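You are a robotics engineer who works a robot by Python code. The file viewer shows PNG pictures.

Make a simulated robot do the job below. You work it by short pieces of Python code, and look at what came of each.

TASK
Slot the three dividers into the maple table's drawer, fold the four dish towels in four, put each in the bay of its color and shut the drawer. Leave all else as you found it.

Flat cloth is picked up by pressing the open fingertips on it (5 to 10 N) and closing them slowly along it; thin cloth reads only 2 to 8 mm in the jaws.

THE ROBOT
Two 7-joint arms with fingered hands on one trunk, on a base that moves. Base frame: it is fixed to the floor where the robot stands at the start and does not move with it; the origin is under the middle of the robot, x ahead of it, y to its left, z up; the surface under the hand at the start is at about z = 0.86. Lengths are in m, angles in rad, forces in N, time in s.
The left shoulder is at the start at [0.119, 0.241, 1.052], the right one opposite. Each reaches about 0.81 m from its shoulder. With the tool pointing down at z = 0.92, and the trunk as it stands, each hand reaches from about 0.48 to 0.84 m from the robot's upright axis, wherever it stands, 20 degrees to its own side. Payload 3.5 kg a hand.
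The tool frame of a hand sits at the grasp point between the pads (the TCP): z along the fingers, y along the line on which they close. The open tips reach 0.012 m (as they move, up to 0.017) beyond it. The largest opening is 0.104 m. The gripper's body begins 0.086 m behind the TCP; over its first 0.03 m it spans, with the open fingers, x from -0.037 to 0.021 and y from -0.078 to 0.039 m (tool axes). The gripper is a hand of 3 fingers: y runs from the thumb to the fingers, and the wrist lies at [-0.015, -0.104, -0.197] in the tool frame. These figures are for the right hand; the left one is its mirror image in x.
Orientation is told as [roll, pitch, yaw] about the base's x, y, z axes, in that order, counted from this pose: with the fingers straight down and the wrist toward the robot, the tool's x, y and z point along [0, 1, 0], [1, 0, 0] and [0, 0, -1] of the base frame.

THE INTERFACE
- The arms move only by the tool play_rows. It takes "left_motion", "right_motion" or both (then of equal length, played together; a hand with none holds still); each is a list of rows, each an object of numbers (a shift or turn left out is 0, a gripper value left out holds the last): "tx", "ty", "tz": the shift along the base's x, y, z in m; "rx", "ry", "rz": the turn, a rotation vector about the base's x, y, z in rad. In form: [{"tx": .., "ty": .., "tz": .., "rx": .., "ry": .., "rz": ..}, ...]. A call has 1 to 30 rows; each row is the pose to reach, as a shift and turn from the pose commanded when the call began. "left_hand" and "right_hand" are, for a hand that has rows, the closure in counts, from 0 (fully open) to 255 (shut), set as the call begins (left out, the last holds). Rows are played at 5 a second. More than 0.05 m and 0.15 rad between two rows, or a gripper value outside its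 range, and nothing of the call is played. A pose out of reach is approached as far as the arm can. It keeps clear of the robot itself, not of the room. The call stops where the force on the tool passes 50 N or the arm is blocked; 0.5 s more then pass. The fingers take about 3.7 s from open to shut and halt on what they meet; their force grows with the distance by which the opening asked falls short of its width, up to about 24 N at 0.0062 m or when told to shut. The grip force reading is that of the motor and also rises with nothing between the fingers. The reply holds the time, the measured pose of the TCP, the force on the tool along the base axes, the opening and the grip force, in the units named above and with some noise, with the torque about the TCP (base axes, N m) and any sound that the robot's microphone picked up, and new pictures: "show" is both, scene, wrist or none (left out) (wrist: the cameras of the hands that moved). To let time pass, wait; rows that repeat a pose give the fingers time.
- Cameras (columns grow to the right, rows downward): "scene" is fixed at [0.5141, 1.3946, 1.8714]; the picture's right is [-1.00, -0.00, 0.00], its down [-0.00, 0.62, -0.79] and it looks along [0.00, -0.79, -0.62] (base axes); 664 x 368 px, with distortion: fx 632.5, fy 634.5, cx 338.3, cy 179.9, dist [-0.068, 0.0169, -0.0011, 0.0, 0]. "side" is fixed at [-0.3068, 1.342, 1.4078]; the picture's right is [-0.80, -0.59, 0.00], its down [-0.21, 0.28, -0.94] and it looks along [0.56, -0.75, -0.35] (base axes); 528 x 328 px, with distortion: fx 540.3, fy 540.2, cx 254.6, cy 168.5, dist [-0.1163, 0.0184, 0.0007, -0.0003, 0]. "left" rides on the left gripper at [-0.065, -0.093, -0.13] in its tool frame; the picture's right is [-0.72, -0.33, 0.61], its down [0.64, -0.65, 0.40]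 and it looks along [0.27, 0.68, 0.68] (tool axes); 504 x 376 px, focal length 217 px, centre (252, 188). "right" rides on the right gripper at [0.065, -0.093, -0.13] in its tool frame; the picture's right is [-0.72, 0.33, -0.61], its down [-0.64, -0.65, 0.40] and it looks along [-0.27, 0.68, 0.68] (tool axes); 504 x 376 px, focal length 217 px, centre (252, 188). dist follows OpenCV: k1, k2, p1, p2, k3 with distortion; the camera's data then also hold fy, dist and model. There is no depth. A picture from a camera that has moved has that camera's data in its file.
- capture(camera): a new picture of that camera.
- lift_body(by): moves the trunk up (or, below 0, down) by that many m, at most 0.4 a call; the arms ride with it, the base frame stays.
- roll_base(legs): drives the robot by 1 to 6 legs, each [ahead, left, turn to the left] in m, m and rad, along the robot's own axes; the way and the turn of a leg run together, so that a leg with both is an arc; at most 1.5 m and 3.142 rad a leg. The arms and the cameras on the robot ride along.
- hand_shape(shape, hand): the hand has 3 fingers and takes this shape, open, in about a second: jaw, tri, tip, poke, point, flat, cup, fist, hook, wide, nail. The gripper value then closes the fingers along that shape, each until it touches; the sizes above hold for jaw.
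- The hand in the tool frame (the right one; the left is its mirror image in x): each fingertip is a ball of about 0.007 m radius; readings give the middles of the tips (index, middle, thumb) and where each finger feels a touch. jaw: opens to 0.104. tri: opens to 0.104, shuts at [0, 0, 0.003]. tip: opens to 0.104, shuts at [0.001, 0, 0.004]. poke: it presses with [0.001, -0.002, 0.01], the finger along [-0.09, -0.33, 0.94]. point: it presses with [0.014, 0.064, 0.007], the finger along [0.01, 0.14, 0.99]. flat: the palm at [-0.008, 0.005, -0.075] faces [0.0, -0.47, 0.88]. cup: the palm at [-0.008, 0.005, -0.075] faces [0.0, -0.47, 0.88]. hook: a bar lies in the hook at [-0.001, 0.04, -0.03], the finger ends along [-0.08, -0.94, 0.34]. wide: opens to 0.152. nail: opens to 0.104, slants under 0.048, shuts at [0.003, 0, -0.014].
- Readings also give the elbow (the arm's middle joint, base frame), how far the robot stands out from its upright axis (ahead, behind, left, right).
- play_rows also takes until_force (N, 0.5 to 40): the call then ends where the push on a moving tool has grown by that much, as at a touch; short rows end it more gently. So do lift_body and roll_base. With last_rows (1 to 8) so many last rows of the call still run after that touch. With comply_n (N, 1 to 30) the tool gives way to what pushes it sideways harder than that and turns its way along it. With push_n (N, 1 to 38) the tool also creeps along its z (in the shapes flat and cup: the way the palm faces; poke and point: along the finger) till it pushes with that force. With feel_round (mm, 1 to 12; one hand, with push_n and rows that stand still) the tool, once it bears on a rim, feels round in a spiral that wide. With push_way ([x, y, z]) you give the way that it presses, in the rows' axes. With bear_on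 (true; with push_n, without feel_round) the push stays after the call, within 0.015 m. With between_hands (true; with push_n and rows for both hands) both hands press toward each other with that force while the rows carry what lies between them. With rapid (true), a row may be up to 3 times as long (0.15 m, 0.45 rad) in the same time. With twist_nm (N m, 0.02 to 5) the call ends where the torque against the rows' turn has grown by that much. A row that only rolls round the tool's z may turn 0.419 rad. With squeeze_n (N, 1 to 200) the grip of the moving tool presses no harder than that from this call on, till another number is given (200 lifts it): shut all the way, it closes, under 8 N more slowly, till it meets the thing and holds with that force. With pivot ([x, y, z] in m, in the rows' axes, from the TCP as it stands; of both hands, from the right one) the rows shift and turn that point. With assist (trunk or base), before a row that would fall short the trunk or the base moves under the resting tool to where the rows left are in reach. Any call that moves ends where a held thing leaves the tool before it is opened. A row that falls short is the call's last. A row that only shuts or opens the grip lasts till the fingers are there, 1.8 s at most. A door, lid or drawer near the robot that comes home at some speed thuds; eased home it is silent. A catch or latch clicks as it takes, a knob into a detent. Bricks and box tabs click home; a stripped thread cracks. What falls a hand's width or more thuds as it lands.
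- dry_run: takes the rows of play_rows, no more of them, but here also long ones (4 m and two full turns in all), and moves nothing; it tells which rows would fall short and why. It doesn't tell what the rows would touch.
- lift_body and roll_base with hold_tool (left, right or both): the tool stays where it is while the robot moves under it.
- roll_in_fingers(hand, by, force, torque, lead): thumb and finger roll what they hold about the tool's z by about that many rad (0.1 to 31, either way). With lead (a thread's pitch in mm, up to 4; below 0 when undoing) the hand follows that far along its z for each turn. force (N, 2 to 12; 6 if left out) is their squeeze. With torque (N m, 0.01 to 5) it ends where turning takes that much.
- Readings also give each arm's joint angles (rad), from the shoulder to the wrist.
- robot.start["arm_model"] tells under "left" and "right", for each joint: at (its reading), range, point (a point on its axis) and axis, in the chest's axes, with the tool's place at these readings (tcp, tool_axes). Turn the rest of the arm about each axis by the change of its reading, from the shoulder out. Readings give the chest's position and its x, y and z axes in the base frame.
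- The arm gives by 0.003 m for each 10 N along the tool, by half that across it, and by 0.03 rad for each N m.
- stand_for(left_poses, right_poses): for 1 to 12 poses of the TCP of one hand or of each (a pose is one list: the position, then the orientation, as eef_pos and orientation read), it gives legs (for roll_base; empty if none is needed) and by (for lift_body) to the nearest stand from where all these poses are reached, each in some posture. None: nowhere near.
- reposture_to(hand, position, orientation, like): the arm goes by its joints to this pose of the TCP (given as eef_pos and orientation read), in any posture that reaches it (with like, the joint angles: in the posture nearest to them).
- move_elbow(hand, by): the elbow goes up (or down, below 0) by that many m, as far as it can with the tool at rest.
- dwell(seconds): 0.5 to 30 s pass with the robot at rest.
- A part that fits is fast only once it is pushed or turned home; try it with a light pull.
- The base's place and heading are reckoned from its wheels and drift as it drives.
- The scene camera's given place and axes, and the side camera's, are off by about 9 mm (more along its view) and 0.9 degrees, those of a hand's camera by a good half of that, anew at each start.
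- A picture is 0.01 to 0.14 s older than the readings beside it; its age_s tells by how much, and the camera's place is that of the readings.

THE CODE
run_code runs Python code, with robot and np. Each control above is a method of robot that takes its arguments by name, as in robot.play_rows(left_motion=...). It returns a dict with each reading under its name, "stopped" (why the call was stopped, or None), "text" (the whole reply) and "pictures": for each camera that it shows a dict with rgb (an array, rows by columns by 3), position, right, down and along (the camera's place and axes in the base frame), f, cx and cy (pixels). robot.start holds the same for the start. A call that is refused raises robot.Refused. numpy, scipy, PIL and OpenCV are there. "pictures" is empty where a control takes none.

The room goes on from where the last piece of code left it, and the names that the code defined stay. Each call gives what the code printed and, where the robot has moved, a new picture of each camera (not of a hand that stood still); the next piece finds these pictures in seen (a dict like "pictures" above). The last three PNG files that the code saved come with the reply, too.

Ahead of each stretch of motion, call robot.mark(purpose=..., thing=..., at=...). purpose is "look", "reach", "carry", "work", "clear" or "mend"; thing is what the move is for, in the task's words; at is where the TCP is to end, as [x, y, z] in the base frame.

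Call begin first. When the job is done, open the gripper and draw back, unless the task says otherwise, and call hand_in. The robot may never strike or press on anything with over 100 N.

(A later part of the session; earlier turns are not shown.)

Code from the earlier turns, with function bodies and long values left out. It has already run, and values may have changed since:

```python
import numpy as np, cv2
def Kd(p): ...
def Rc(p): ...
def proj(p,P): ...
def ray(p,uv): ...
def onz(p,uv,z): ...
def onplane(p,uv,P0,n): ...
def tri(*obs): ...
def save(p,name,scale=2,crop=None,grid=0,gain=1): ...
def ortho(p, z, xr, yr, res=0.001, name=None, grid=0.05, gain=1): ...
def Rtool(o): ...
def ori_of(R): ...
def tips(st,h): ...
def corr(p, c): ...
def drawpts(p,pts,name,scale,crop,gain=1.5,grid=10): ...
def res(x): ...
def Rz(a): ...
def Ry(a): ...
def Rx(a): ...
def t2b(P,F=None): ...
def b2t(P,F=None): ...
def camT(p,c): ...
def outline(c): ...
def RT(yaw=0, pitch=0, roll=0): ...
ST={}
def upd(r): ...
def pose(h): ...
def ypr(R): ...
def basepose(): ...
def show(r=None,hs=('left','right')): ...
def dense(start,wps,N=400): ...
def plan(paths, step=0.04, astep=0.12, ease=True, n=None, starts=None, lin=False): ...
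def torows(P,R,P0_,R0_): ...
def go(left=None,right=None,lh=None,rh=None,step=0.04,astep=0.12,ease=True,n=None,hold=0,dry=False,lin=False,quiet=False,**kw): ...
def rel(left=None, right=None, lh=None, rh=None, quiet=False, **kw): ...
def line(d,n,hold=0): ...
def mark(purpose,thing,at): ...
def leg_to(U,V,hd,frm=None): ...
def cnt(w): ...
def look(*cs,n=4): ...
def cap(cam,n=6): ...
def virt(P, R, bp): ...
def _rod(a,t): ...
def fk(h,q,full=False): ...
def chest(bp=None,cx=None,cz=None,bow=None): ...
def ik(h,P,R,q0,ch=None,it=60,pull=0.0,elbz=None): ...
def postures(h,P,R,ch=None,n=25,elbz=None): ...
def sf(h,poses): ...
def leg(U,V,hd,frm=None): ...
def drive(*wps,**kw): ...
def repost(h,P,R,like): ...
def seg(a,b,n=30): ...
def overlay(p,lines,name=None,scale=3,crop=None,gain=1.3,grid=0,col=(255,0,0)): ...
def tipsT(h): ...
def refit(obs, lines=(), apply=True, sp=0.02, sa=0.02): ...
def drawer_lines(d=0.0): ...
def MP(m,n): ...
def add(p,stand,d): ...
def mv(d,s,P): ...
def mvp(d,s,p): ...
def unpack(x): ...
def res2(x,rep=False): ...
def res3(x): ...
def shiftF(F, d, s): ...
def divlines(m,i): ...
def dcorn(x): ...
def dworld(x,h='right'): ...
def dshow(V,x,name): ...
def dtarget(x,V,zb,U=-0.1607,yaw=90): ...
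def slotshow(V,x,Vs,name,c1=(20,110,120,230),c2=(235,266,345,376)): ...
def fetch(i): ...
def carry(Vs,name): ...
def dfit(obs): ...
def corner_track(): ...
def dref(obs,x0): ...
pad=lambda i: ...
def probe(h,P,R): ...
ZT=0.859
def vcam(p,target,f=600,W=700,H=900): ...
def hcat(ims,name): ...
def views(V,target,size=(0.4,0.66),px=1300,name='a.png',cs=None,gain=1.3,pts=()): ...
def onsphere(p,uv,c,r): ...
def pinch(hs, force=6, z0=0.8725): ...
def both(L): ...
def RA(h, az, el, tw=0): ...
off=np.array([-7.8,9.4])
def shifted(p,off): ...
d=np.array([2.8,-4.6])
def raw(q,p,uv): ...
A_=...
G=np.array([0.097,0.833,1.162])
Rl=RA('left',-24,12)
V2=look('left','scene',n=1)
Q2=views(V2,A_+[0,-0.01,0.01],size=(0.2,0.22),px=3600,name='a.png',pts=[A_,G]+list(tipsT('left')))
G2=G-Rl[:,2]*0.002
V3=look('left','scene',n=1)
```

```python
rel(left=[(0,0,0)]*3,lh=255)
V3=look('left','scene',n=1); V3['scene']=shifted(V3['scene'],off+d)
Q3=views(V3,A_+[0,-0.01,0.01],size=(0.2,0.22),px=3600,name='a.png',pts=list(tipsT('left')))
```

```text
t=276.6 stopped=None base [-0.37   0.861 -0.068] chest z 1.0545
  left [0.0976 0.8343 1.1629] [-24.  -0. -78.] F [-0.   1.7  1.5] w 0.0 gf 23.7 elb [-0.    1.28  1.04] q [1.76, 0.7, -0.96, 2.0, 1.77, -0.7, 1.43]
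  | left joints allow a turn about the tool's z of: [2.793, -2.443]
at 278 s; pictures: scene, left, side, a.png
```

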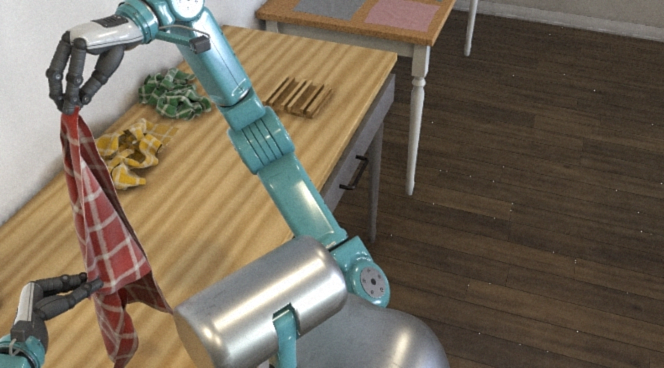

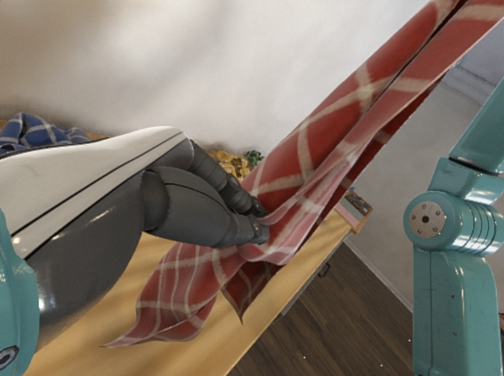

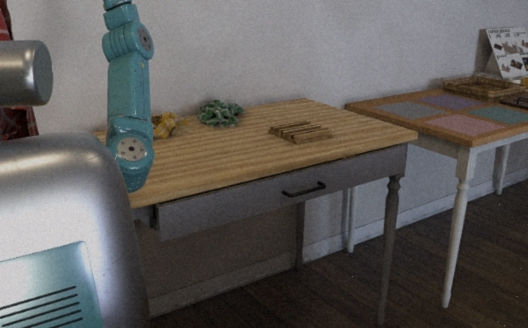

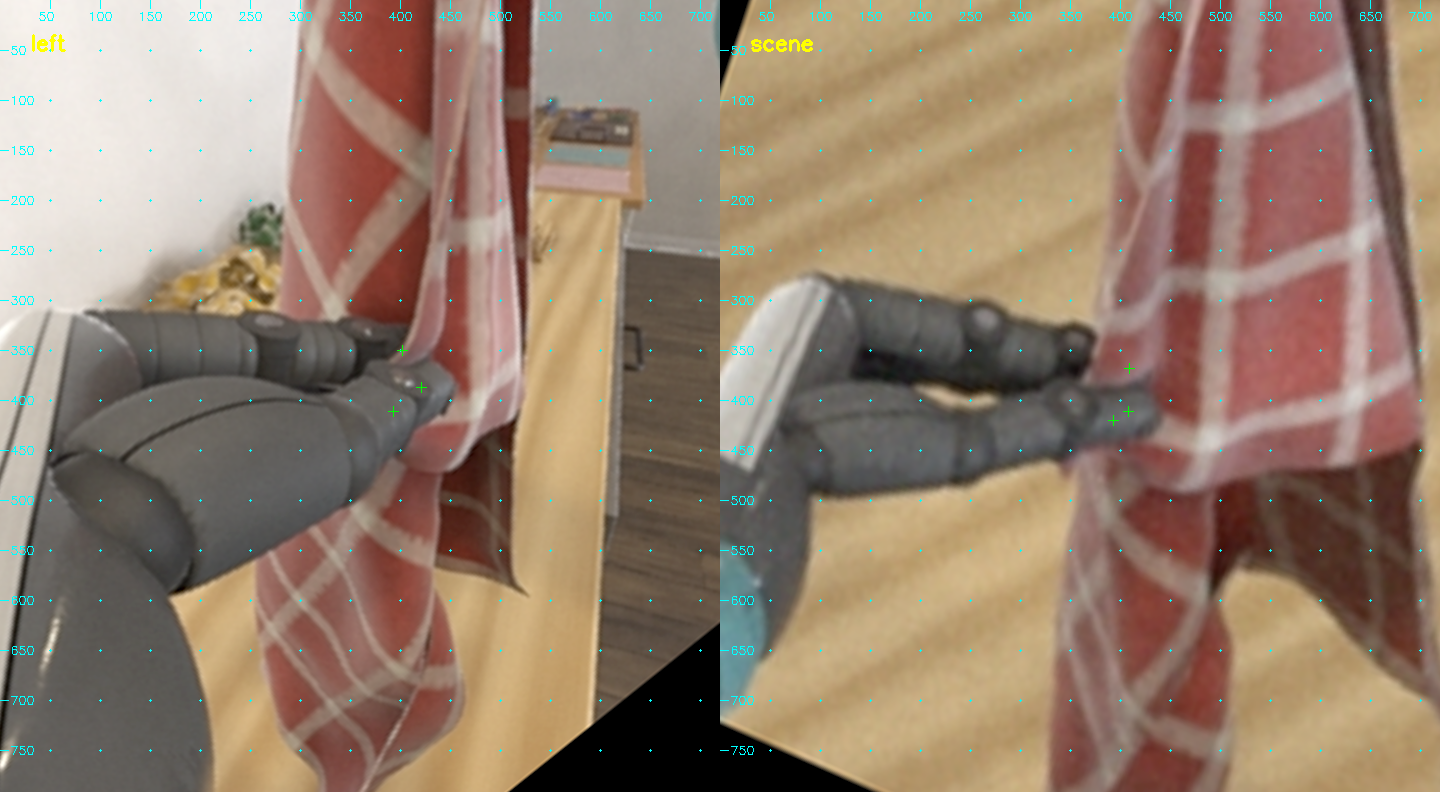

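```python
q0=np.array(ST['left_joint angles'])
def RG(h,yaw,pitch,roll):
    # mirrored RT; yaw>0 turns inward, roll>0 tilts the fingers inward
    s=-1 if h=='left' else 1
    return RT(s*yaw,pitch,s*roll)
print(ypr(RG('left',24,0,78)))
for P_ in[(-0.04,1.075,1.38),(-0.025,1.075,1.25),(0.03,1.075,1.18),(0.16,1.075,1.10),(0.33,1.075,1.045),(0.465,1.075,1.03),(0.27,1.075,1.05),(0.165,1.075,0.965),(0.11,1.075,0.885)]:
    best=[]
    for yaw in(0,15,30,45):
        s=''
        for pit,rol in((0,0),(0,20),(0,40),(0,60),(20,20),(20,40),(35,20)):
            q,e,elb,m=ik('left',P_,RG('left',yaw,pit,rol),q0,it=100,pull=0.3)
            s+=' (%d,%d):%s'%(pit,rol,'%.2f'%m if e<0.002 else ' -- ')
        print(P_,yaw,s)
```

```text
[-24.  -0. -78.]
(-0.04, 1.075, 1.38) 0  (0,0): --  (0,20): --  (0,40):0.01 (0,60):0.24 (20,20):0.00 (20,40):0.18 (35,20):0.10
(-0.04, 1.075, 1.38) 15  (0,0): --  (0,20): --  (0,40):0.03 (0,60):0.26 (20,20):0.07 (20,40):0.25 (35,20):0.22
(-0.04, 1.075, 1.38) 30  (0,0): --  (0,20): --  (0,40):0.01 (0,60):0.21 (20,20):0.12 (20,40):0.26 (35,20):0.32
(-0.04, 1.075, 1.38) 45  (0,0): --  (0,20): --  (0,40): --  (0,60):0.12 (20,20):0.13 (20,40):0.22 (35,20):0.35
(-0.025, 1.075, 1.25) 0  (0,0): --  (0,20):0.05 (0,40):0.25 (0,60):0.44 (20,20):0.17 (20,40):0.37 (35,20):0.24
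(-0.025, 1.075, 1.25) 15  (0,0):0.00 (0,20):0.11 (0,40):0.30 (0,60):0.53 (20,20):0.30 (20,40):0.47 (35,20):0.30
(-0.025, 1.075, 1.25) 30  (0,0):0.05 (0,20):0.15 (0,40):0.29 (0,60):0.44 (20,20):0.38 (20,40):0.53 (35,20):0.40
(-0.025, 1.075, 1.25) 45  (0,0):0.09 (0,20):0.15 (0,40):0.23 (0,60):0.32 (20,20):0.40 (20,40):0.44 (35,20):0.52
(0.03, 1.075, 1.18) 0  (0,0):0.08 (0,20):0.23 (0,40):0.43 (0,60):0.32 (20,20):0.23 (20,40):0.20 (35,20):0.03
(0.03, 1.075, 1.18) 15  (0,0):0.16 (0,20):0.29 (0,40):0.49 (0,60):0.49 (20,20):0.32 (20,40):0.34 (35,20):0.13
(0.03, 1.075, 1.18) 30  (0,0):0.22 (0,20):0.32 (0,40):0.44 (0,60):0.52 (20,20):0.43 (20,40):0.50 (35,20):0.26
(0.03, 1.075, 1.18) 45  (0,0):0.26 (0,20):0.30 (0,40):0.34 (0,60):0.37 (20,20):0.56 (20,40):0.53 (35,20):0.42
(0.16, 1.075, 1.1) 0  (0,0):0.34 (0,20):0.50 (0,40):0.58 (0,60):0.53 (20,20):0.31 (20,40):0.34 (35,20):0.12
(0.16, 1.075, 1.1) 15  (0,0):0.41 (0,20):0.54 (0,40):0.67 (0,60):0.76 (20,20):0.44 (20,40):0.54 (35,20):0.26
(0.16, 1.075, 1.1) 30  (0,0):0.46 (0,20):0.52 (0,40):0.54 (0,60):0.54 (20,20):0.61 (20,40):0.76 (35,20):0.45
(0.16, 1.075, 1.1) 45  (0,0):0.48 (0,20):0.44 (0,40):0.38 (0,60):0.32 (20,20):0.68 (20,40):0.55 (35,20):0.67
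(0.33, 1.075, 1.045) 0  (0,0):0.57 (0,20):0.69 (0,40):0.81 (0,60):0.92 (20,20):0.90 (20,40):0.97 (35,20):0.70
(0.33, 1.075, 1.045) 15  (0,0):0.61 (0,20):0.65 (0,40):0.64 (0,60):0.62 (20,20):0.97 (20,40):0.92 (35,20):0.87
(0.33, 1.075, 1.045) 30  (0,0):0.61 (0,20):0.52 (0,40): --  (0,60): --  (20,20):0.82 (20,40):0.63 (35,20):1.04
(0.33, 1.075, 1.045) 45  (0,0):0.55 (0,20): --  (0,40): --  (0,60): --  (20,20):0.59 (20,40): --  (35,20):0.72
(0.465, 1.075, 1.03) 0  (0,0): --  (0,20): --  (0,40): --  (0,60): --  (20,20):0.60 (20,40):0.16 (35,20):0.94
(0.465, 1.075, 1.03) 15  (0,0): --  (0,20): --  (0,40): --  (0,60): --  (20,20): --  (20,40): --  (35,20):0.64
(0.465, 1.075, 1.03) 30  (0,0): --  (0,20): --  (0,40): --  (0,60): --  (20,20): --  (20,40): --  (35,20): -- 
(0.465, 1.075, 1.03) 45  (0,0): --  (0,20): --  (0,40): --  (0,60): --  (20,20): --  (20,40): --  (35,20): -- 
(0.27, 1.075, 1.05) 0  (0,0):0.51 (0,20):0.66 (0,40):0.83 (0,60):0.94 (20,20):0.63 (20,40):0.69 (35,20):0.44
(0.27, 1.075, 1.05) 15  (0,0):0.57 (0,20):0.65 (0,40):0.70 (0,60):0.71 (20,20):0.78 (20,40):0.93 (35,20):0.60
(0.27, 1.075, 1.05) 30  (0,0):0.60 (0,20):0.57 (0,40):0.51 (0,60):0.43 (20,20):0.86 (20,40):0.72 (35,20):0.83
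(0.27, 1.075, 1.05) 45  (0,0):0.57 (0,20):0.44 (0,40):0.22 (0,60): --  (20,20):0.67 (20,40):0.44 (35,20):0.79
(0.165, 1.075, 0.965) 0  (0,0):0.38 (0,20):0.37 (0,40):0.39 (0,60):0.44 (20,20):0.11 (20,40):0.21 (35,20): -- 
(0.165, 1.075, 0.965) 15  (0,0):0.41 (0,20):0.49 (0,40):0.58 (0,60):0.68 (20,20):0.25 (20,40):0.42 (35,20):0.14
(0.165, 1.075, 0.965) 30  (0,0):0.47 (0,20):0.63 (0,40):0.74 (0,60):0.65 (20,20):0.43 (20,40):0.65 (35,20):0.34
(0.165, 1.075, 0.965) 45  (0,0):0.56 (0,20):0.67 (0,40):0.56 (0,60):0.43 (20,20):0.64 (20,40):0.66 (35,20):0.58
(0.11, 1.075, 0.885) 0  (0,0):0.08 (0,20):0.10 (0,40):0.17 (0,60):0.28 (20,20): --  (20,40):0.05 (35,20): -- 
(0.11, 1.075, 0.885) 15  (0,0):0.11 (0,20):0.22 (0,40):0.35 (0,60):0.50 (20,20):0.04 (20,40):0.25 (35,20):0.00
(0.11, 1.075, 0.885) 30  (0,0):0.18 (0,20):0.35 (0,40):0.54 (0,60):0.72 (20,20):0.22 (20,40):0.46 (35,20):0.19
(0.11, 1.075, 0.885) 45  (0,0):0.27 (0,20):0.50 (0,40):0.71 (0,60):0.55 (20,20):0.41 (20,40):0.68 (35,20):0.40
at 278 s; pictures: none, as the robot has not moved
```

```python
L=[((0.085,0.94,1.19),RG('left',23,8,64)),((0.04,1.03,1.27),RG('left',22,17,48)),((-0.04,1.072,1.37),RG('left',22,27,32))]
R=[((0.08,0.775,1.41),RT(74,43)),((0.03,0.783,1.39),RT(74,42)),((-0.04,0.79,1.37),RT(75,42))]
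o=plan({'left':L,'right':R},0.03,0.12); print(np.linalg.norm(o['left'][0]-o['right'][0],axis=1).round(3))
r=go(left=L,right=R,dry=True)
if 'every row' in r['text']:
    mark('work','red dish towel',L[-1][0])
    go(left=L,right=R,step=0.03)
    V=look('left','right','scene',n=1)
    Q=views(V,(-0.04,0.93,1.15),size=(0.5,0.65),px=1100,name='a.png')
```

```text
[0.281 0.278 0.275 0.275 0.275 0.275 0.275 0.275 0.275 0.275 0.277 0.279
 0.281 0.282]
11 rows: every row is in reach
left fingertips at the last pose, as now bent (base frame): [[0.823, 1.039, 1.371], [0.837, 1.049, 1.362], [0.823, 1.048, 1.363]]
right fingertips at the last pose, as now bent (base frame): [[0.733, 0.787, 1.37], [0.745, 0.776, 1.368], [0.734, 0.776, 1.362]]
t=281.0 stopped=None base [-0.37   0.861 -0.068] chest z 1.055
  left [-0.0401  1.071   1.3688] [-22.1  27.  -32.1] F [ 0.6 -5.2  0. ] w 0.0 gf 23.8 elb [-0.11  1.33  1.2 ] q [2.57, 0.9, -0.64, 1.59, 1.99, -1.7, 0.93]
  right [-0.0401  0.7919  1.3703] [74.6 42.   0.3] F [ 1.1  6.8 -2.3] w 0.0 gf 23.8 elb [-0.06  0.44  1.21] q [2.47, 0.7, -0.74, 1.67, 2.13, -1.21, 0.31]
  | left joints allow a turn about the tool's z of: [1.92, -0.698]
  | right joints allow a turn about the tool's z of: [1.745, -1.571]
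at 283 s; pictures: scene, right, left, side, a.png
```

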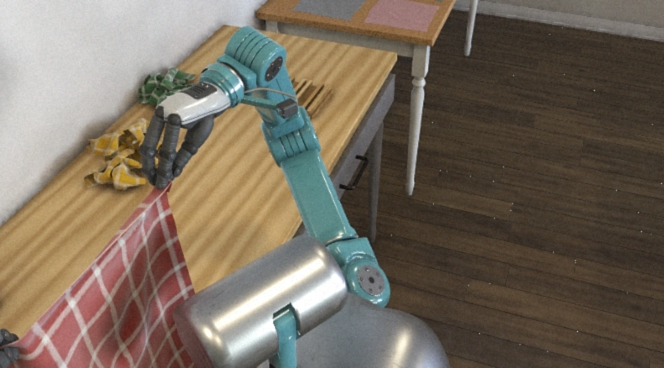

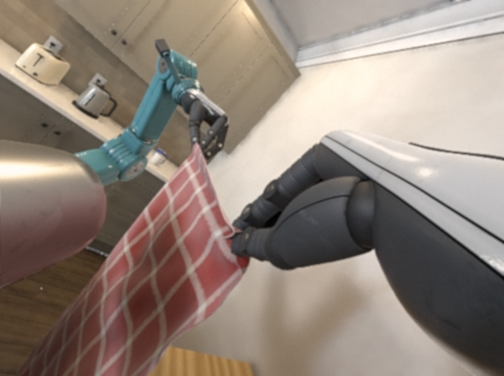

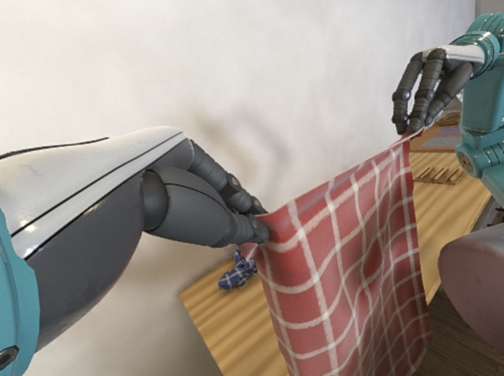

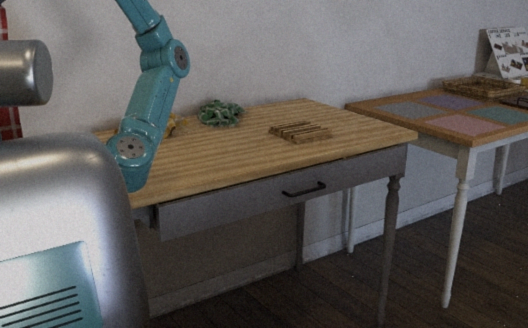

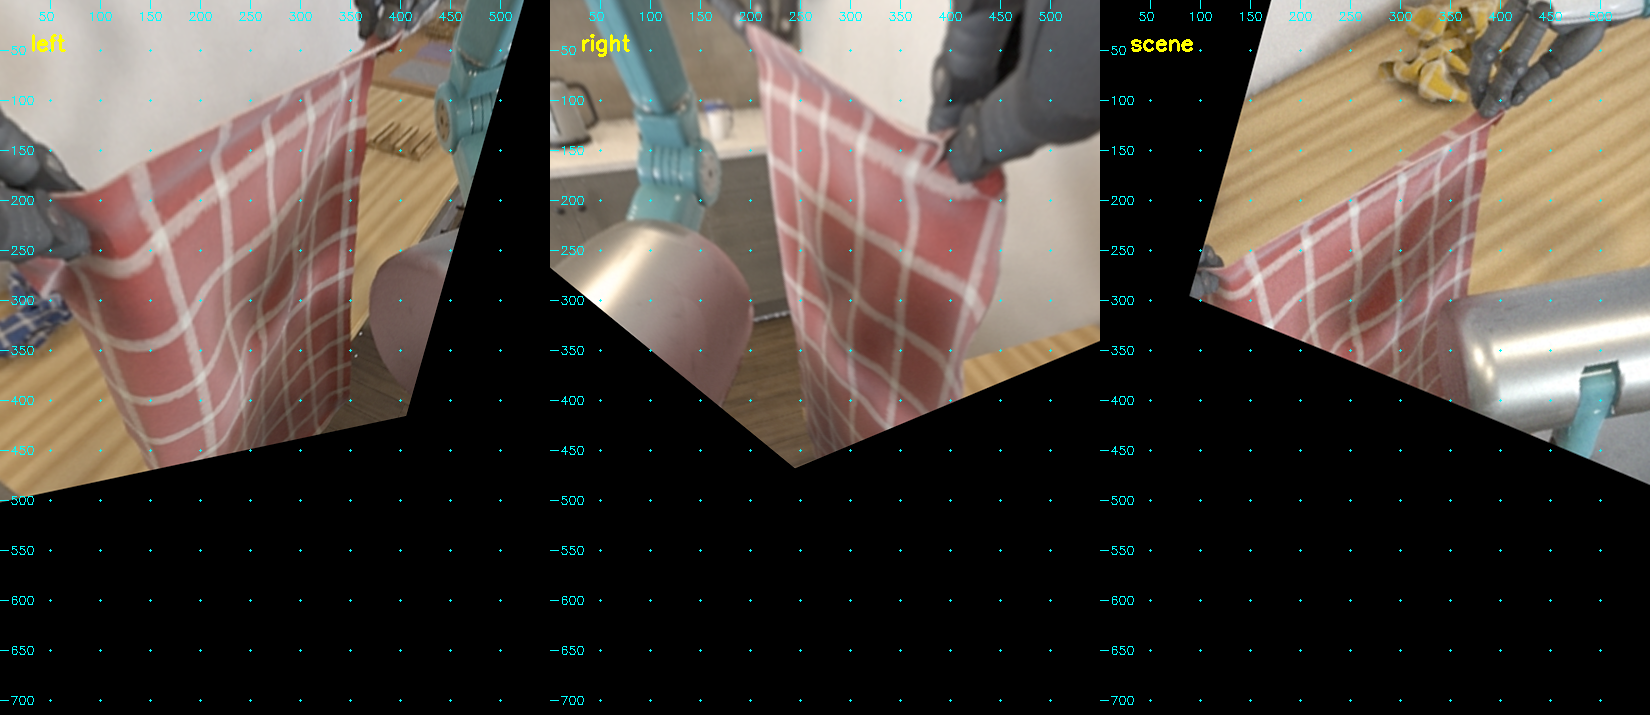

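```python
def pair(wps,V0,hw):
    # (U,z,left yaw/pitch/roll,right yaw/pitch/roll)
    return dict(left=[((w[0],V0+hw,w[1]),RG('left',*w[2])) for w in wps],right=[((w[0],V0-hw,w[1]),RG('right',*w[3])) for w in wps])
V0=0.931; hw=0.1365
W=[(-0.045,1.31,(22,27,30),(75,42,0)),(-0.03,1.24,(22,25,28),(75,38,0)),(0.03,1.17,(22,22,25),(72,32,0)),(0.16,1.10,(18,18,20),(62,25,0)),(0.33,1.045,(10,20,15),(46,25,0)),(0.465,1.03,(5,26,12),(32,32,0))]
r=go(**pair(W,V0,hw),dry=True)
if 'every row' in r['text']:
    go(**pair(W,V0,hw),step=0.028)
    V=look('left','right',n=2)
    hcat([ortho(V[c],ZT+0.003,(-0.05,0.55),(0.68,1.18),0.0007,None,0.05,1.3) for c in V],'a.png')
```

```text
19 rows: every row is in reach
left fingertips at the last pose, as now bent (base frame): [[1.304, 0.874, 1.03], [1.313, 0.891, 1.026], [1.302, 0.884, 1.025]]
right fingertips at the last pose, as now bent (base frame): [[1.217, 0.627, 1.029], [1.219, 0.611, 1.027], [1.21, 0.618, 1.023]]
t=290.7 stopped=None base [-0.37   0.861 -0.068] chest z 1.0548
  left [0.4653 1.0678 1.0317] [ -5.1  25.8 -12.1] F [-0.2 -2.6 -0.3] w 0.0 gf 24.1 elb [0.04 1.2  1.07] q [1.86, 0.41, -1.06, 0.81, 1.14, -0.83, 0.29]
  right [0.4644 0.7928 1.0308] [32.4 31.9 -0. ] F [-0.9  2.6 -2.6] w 0.0 gf 24.2 elb [0.05 0.59 1.07] q [1.9, 0.19, -1.16, 0.65, 1.46, -0.67, -0.22]
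  | left joints allow a turn about the tool's z of: [0.349, -1.047]
  | right joints allow a turn about the tool's z of: [0.0, 0.0]
at 291 s; pictures: scene, right, left, side, a.png
```

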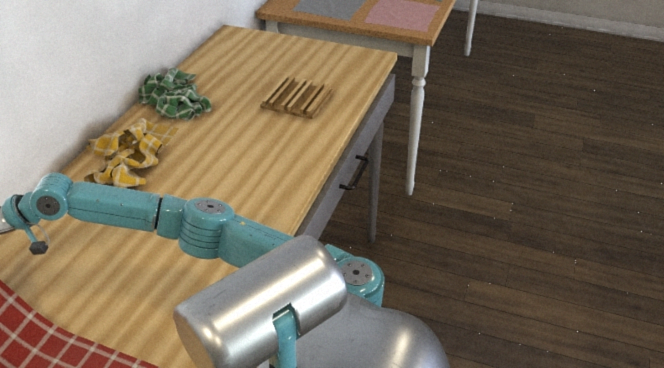

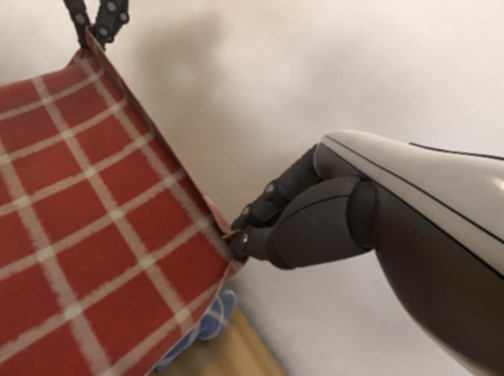

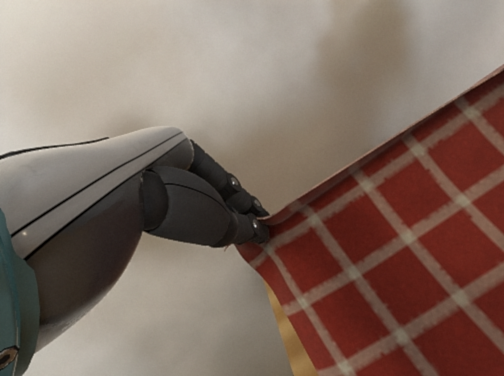

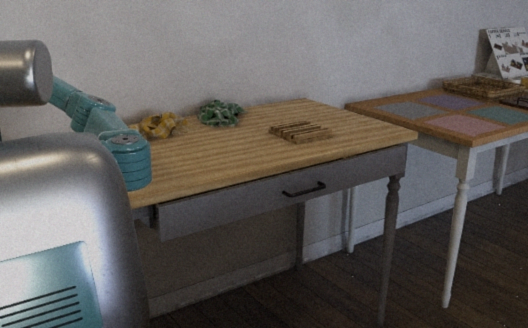

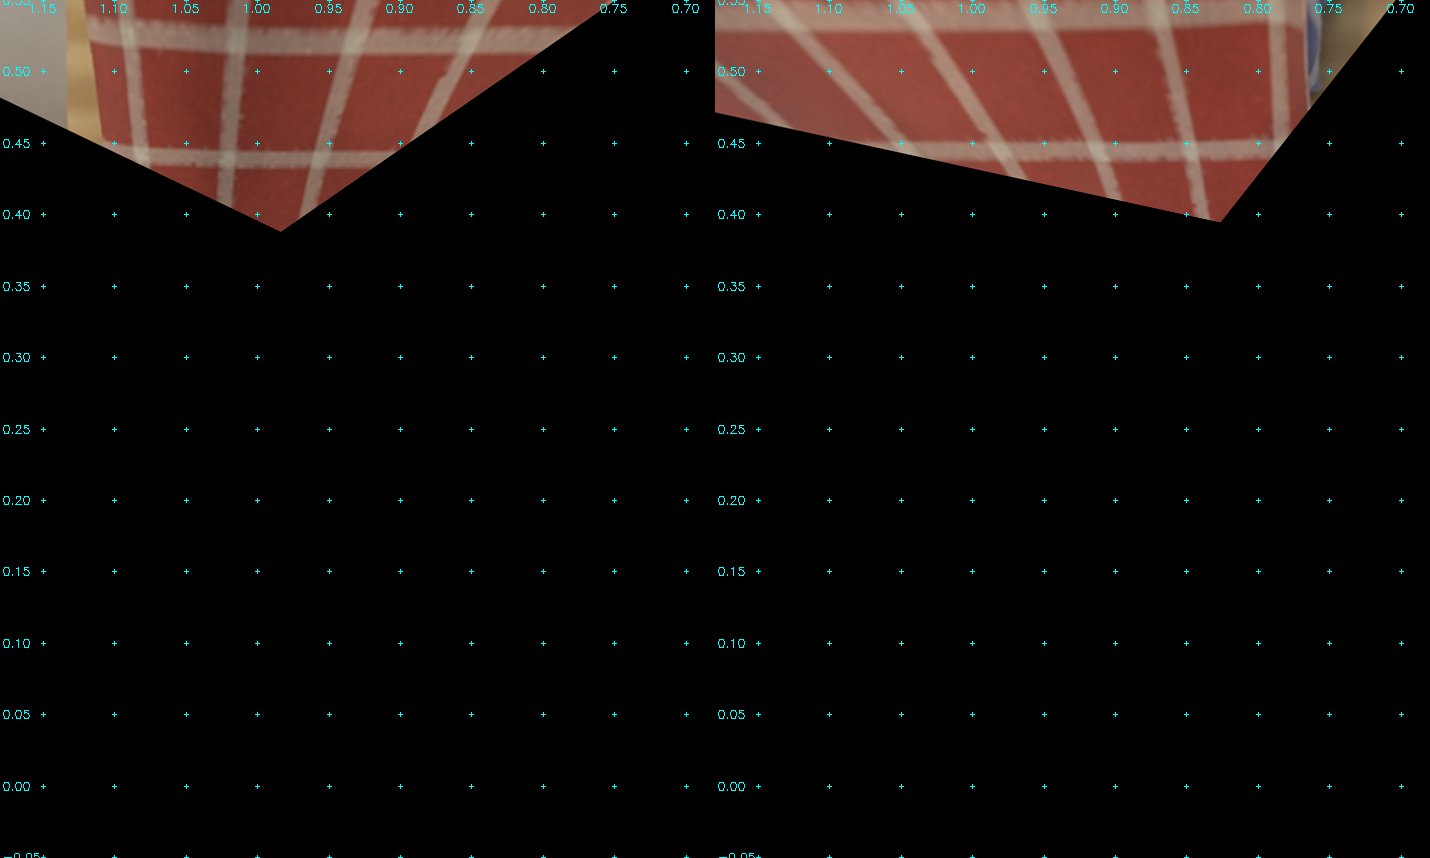

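```python
W=[(0.38,1.08,(8,20,12),(42,25,0)),(0.27,1.05,(14,12,12),(56,14,0)),(0.165,0.965,(22,4,12),(66,4,0))]
r=go(**pair(W,V0,hw),dry=True)
if 'every row' in r['text']:
    go(**pair(W,V0,hw),step=0.028)
    V=look('left','right',n=2)
    hcat([ortho(V[c],ZT+0.003,(-0.05,0.45),(0.68,1.18),0.0007,None,0.05,1.3) for c in V],'a.png')
```

```text
10 rows: every row is in reach
left fingertips at the last pose, as now bent (base frame): [[1.016, 0.971, 0.962], [1.029, 0.984, 0.958], [1.016, 0.981, 0.96]]
right fingertips at the last pose, as now bent (base frame): [[0.929, 0.724, 0.961], [0.939, 0.711, 0.961], [0.927, 0.713, 0.96]]
t=294.2 stopped=None base [-0.37   0.861 -0.068] chest z 1.0543
  left [0.1656 1.0674 0.9637] [-21.6   4.4 -11.9] F [ 0.6 -4.   0. ] w 0.0 gf 24.2 elb [-0.09  1.36  1.04] q [1.69, 1.1, -1.03, 2.08, 1.45, -1.25, 0.66]
  right [0.166  0.7955 0.9656] [65.9  4.4 -0.1] F [1.2 4.  0.1] w 0.0 gf 23.7 elb [0.   0.45 1.06] q [1.86, 0.69, -1.23, 1.84, 1.66, -1.18, 0.02]
  | left joints allow a turn about the tool's z of: [3.142, -2.967]
  | right joints allow a turn about the tool's z of: [3.491, -2.618]
at 294 s; pictures: scene, right, left, side, a.png
```

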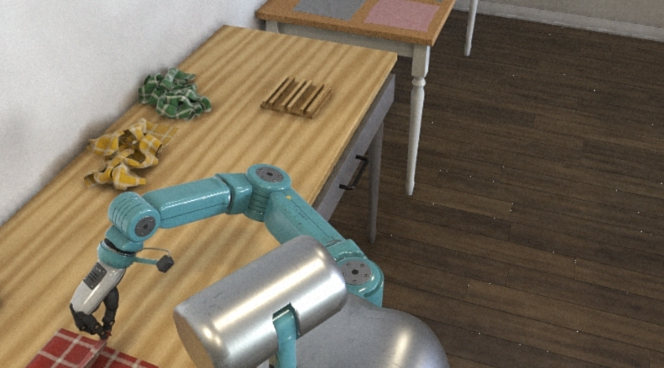

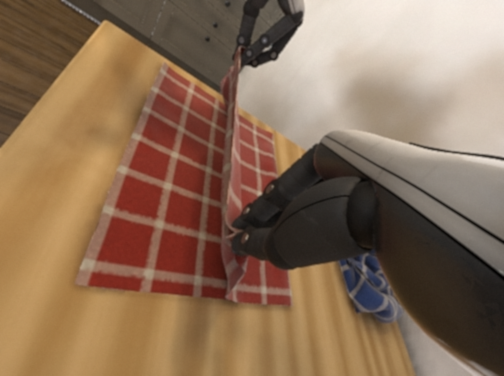

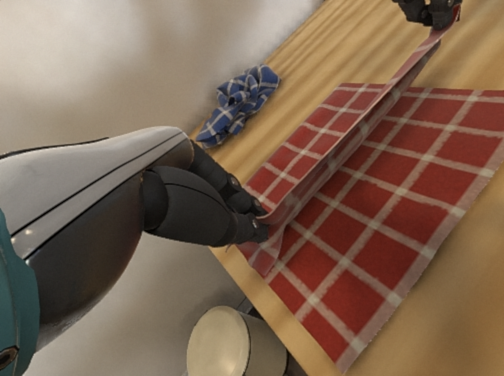

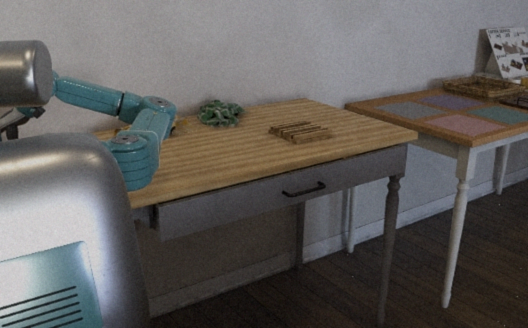

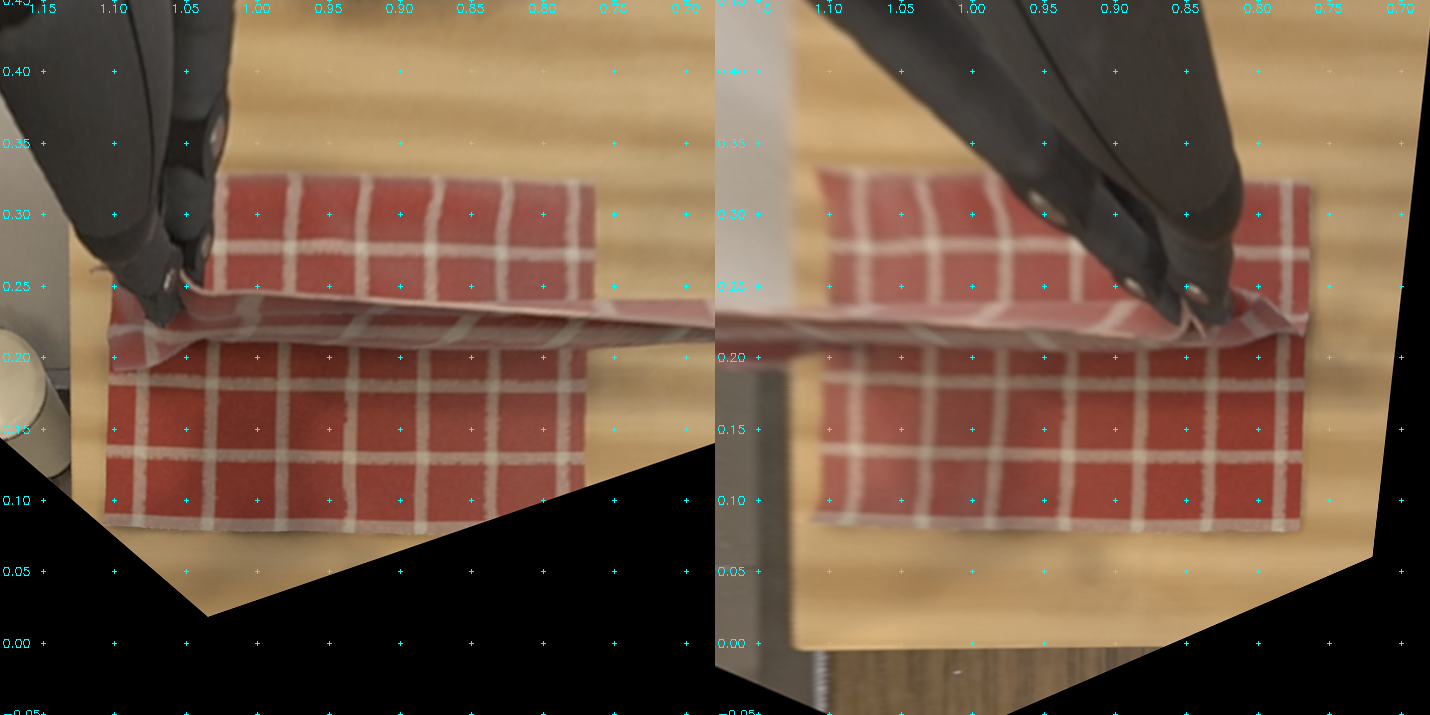

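```python
L=[((0.122,1.072,0.925),RG('left',24,9,12)),((0.098,1.074,0.884),RG('left',25,14,14))]
R=[((0.12,0.800,0.925),Ry(np.radians(-8))@RT(62,4)),((0.096,0.802,0.884),Ry(np.radians(-16))@RT(58,2))]
r=go(left=L,right=R,dry=True)
if 'every row' in r['text']:
    go(left=L,right=R,step=0.022)
    V=look('left','right',n=2)
    hcat([ortho(V[c],ZT+0.006,(0.0,0.40),(0.70,1.16),0.0006,None,0.05,1.3) for c in V],'a.png')
```

```text
4 rows: every row is in reach
left fingertips at the last pose, as now bent (base frame): [[0.955, 0.997, 0.883], [0.968, 1.011, 0.878], [0.955, 1.008, 0.879]]
right fingertips at the last pose, as now bent (base frame): [[0.866, 0.753, 0.878], [0.875, 0.739, 0.882], [0.863, 0.742, 0.878]]
t=295.8 stopped=None base [-0.37   0.861 -0.068] chest z 1.0548
  left [0.098  1.0739 0.8844] [-25.4  13.9 -13.7] F [ 0.4 -5.8  0.1] w 0.0 gf 23.8 elb [-0.2   1.4   1.03] q [1.36, 1.47, -1.09, 2.43, 1.23, -0.72, 0.68]
  right [0.0963 0.8026 0.885 ] [ 59.6  10.3 -13.7] F [ 0.2  5.8 -0.4] w 0.0 gf 23.8 elb [-0.02  0.42  1.02] q [1.71, 0.81, -1.38, 2.42, 0.92, -1.13, 0.61]
  | left joints allow a turn about the tool's z of: [3.665, -0.175]
  | right joints allow a turn about the tool's z of: [1.92, -3.84]
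at 296 s; pictures: scene, right, left, side, a.png
```

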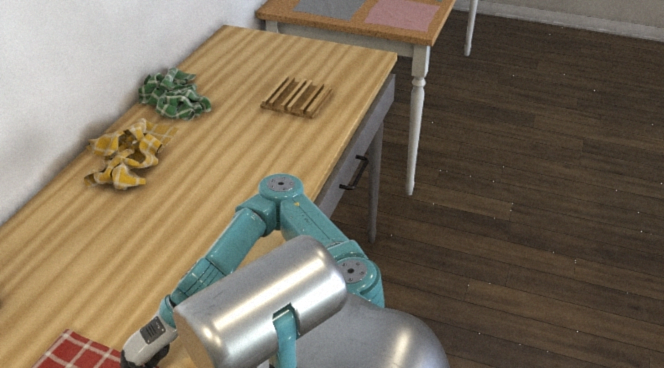

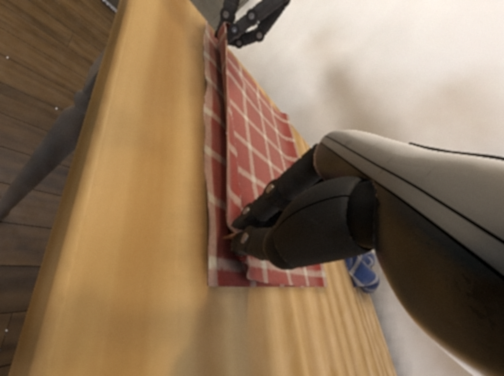

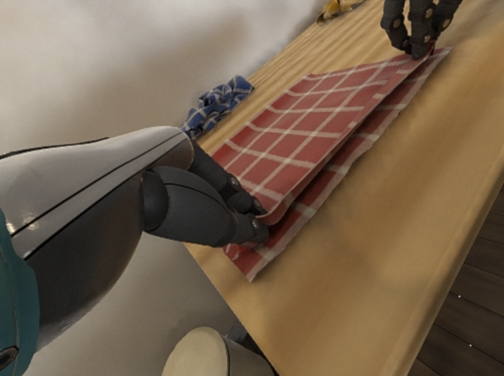

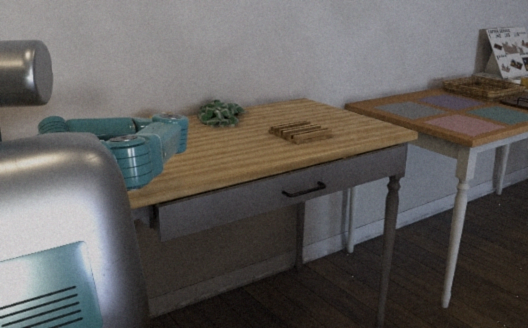

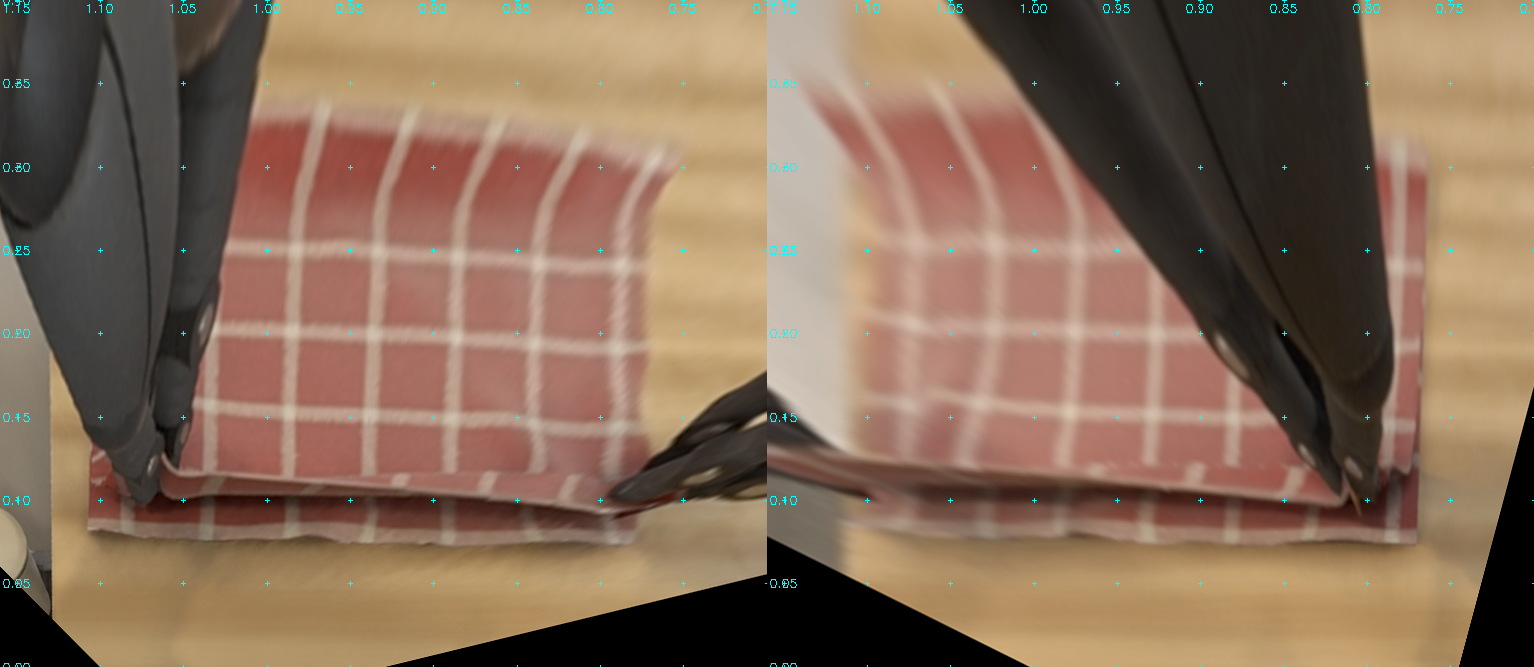

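```python
L=[((0.085,1.080,0.889),RG('left',28,8,16)),((0.075,1.085,0.91),RG('left',32,3,16)),((0.085,1.075,0.96),RG('left',36,0,12))]
R=[((0.082,0.795,0.889),Ry(np.radians(-11))@RT(58,1)),((0.07,0.785,0.91),Ry(np.radians(-5))@RT(56,0)),((0.08,0.775,0.96),RT(52,0))]
r=go(left=L,right=R,dry=True)
if 'every row' in r['text']:
    mark('clear','red dish towel',L[-1][0])
    rel(left=[(0,0,0)]*2,right=[(0,0,0)]*2,lh=cnt(0.026),rh=cnt(0.026))
    V=look('left','right',n=1)
    hcat([ortho(V[c],ZT+0.006,(0.0,0.40),(0.70,1.16),0.0006,None,0.05,1.3) for c in V],'a.png')
```

```text
5 rows: every row is in reach
left fingertips at the last pose, as now bent (base frame): [[0.941, 1.004, 0.957], [0.956, 1.015, 0.953], [0.943, 1.015, 0.956]]
right fingertips at the last pose, as now bent (base frame): [[0.842, 0.733, 0.954], [0.849, 0.718, 0.954], [0.837, 0.722, 0.954]]
t=297.9 stopped=None base [-0.37   0.861 -0.068] chest z 1.0547
  left [0.0982 1.0733 0.8843] [-25.5  13.8 -13.7] F [-0.2  0.7  0.2] w 0.0294 gf 0.1 elb [-0.19  1.4   1.03] q [1.36, 1.47, -1.09, 2.42, 1.23, -0.73, 0.68]
  right [0.0965 0.8037 0.8857] [ 59.7  10.6 -13.7] F [-0.2 -0.8 -1.7] w 0.0271 gf 0.0 elb [-0.02  0.42  1.02] q [1.71, 0.81, -1.38, 2.42, 0.91, -1.13, 0.61]
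  | left joints allow a turn about the tool's z of: [3.665, -0.175]
  | right joints allow a turn about the tool's z of: [1.92, -3.84]
at 298 s; pictures: scene, right, left, side, a.png
```

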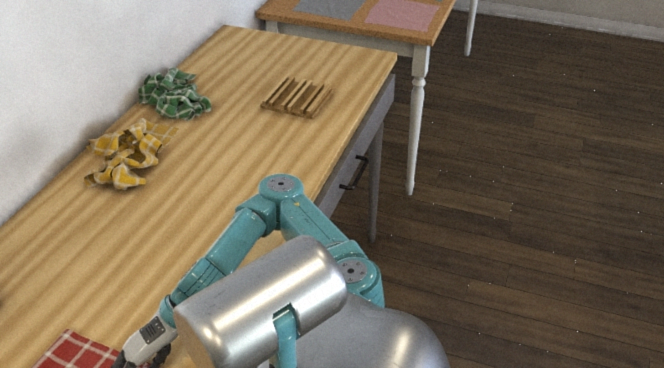

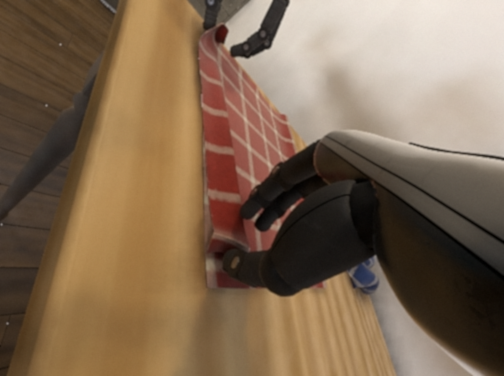

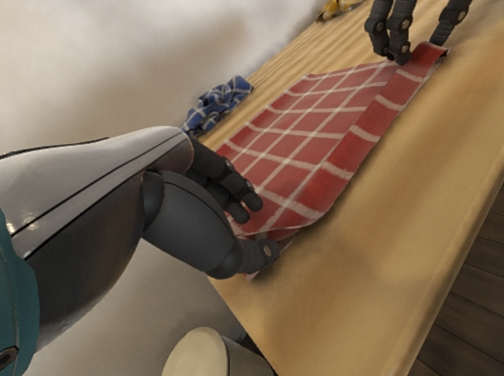

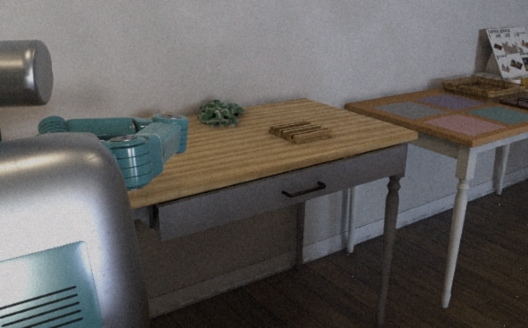

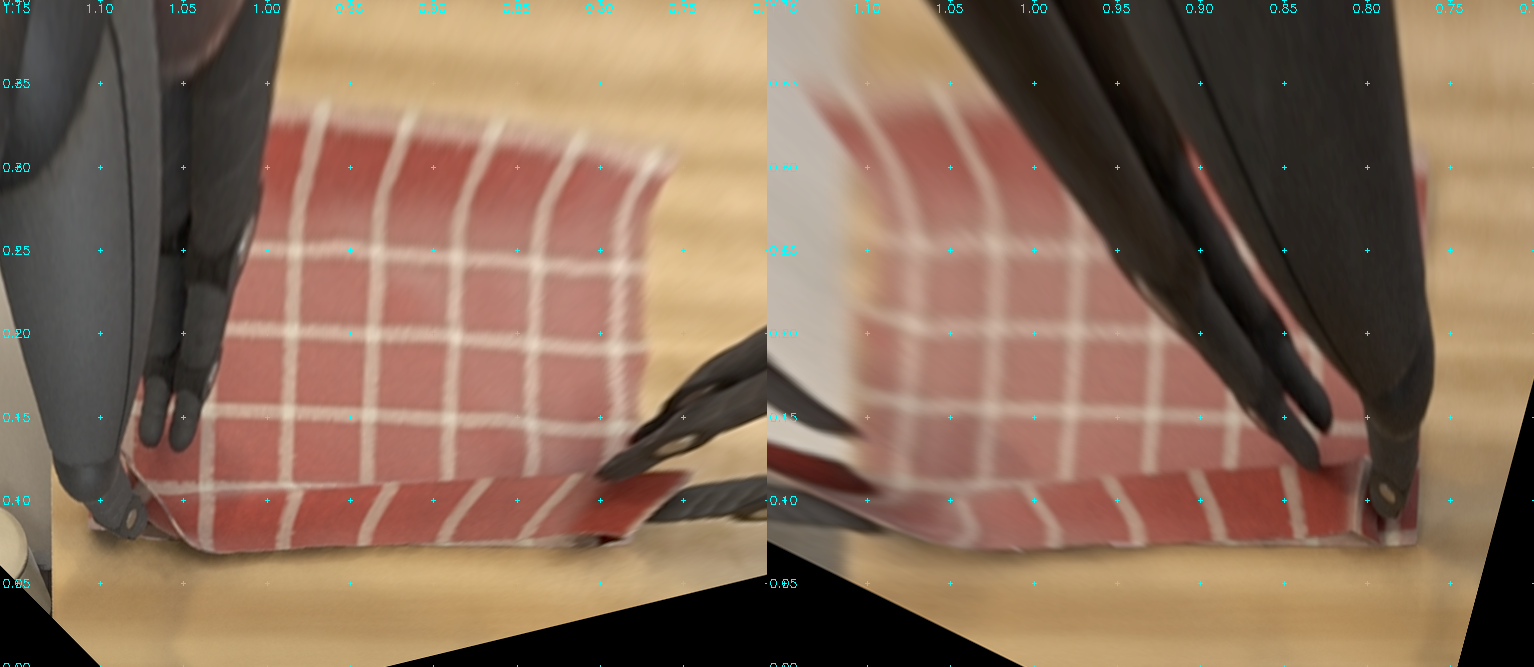

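```python
go(left=L,right=R,step=0.022)
V=look('left','right',n=2)
hcat([ortho(V[c],ZT+0.006,(0.0,0.40),(0.70,1.16),0.0006,None,0.05,1.3) for c in V],'a.png')
```

```text
t=299.6 stopped=None base [-0.37   0.861 -0.068] chest z 1.0547
  left [0.0843 1.0768 0.9601] [-35.8   0.2 -12.2] F [-0.1  1.6 -0.2] w 0.0294 gf 0.0 elb [-0.13  1.38  1.04] q [1.62, 1.25, -0.92, 2.22, 1.73, -1.28, 0.43]
  right [0.0793 0.7723 0.9577] [52.1 -0.3 -0.1] F [-0.  -0.9 -0.1] w 0.0273 gf 0.1 elb [-0.02  0.42  1.07] q [1.9, 0.82, -1.21, 2.26, 1.51, -1.31, 0.57]
  | left joints allow a turn about the tool's z of: [3.142, -2.967]
  | right joints allow a turn about the tool's z of: [3.142, -3.316]
at 300 s; pictures: scene, right, left, side, a.png
```

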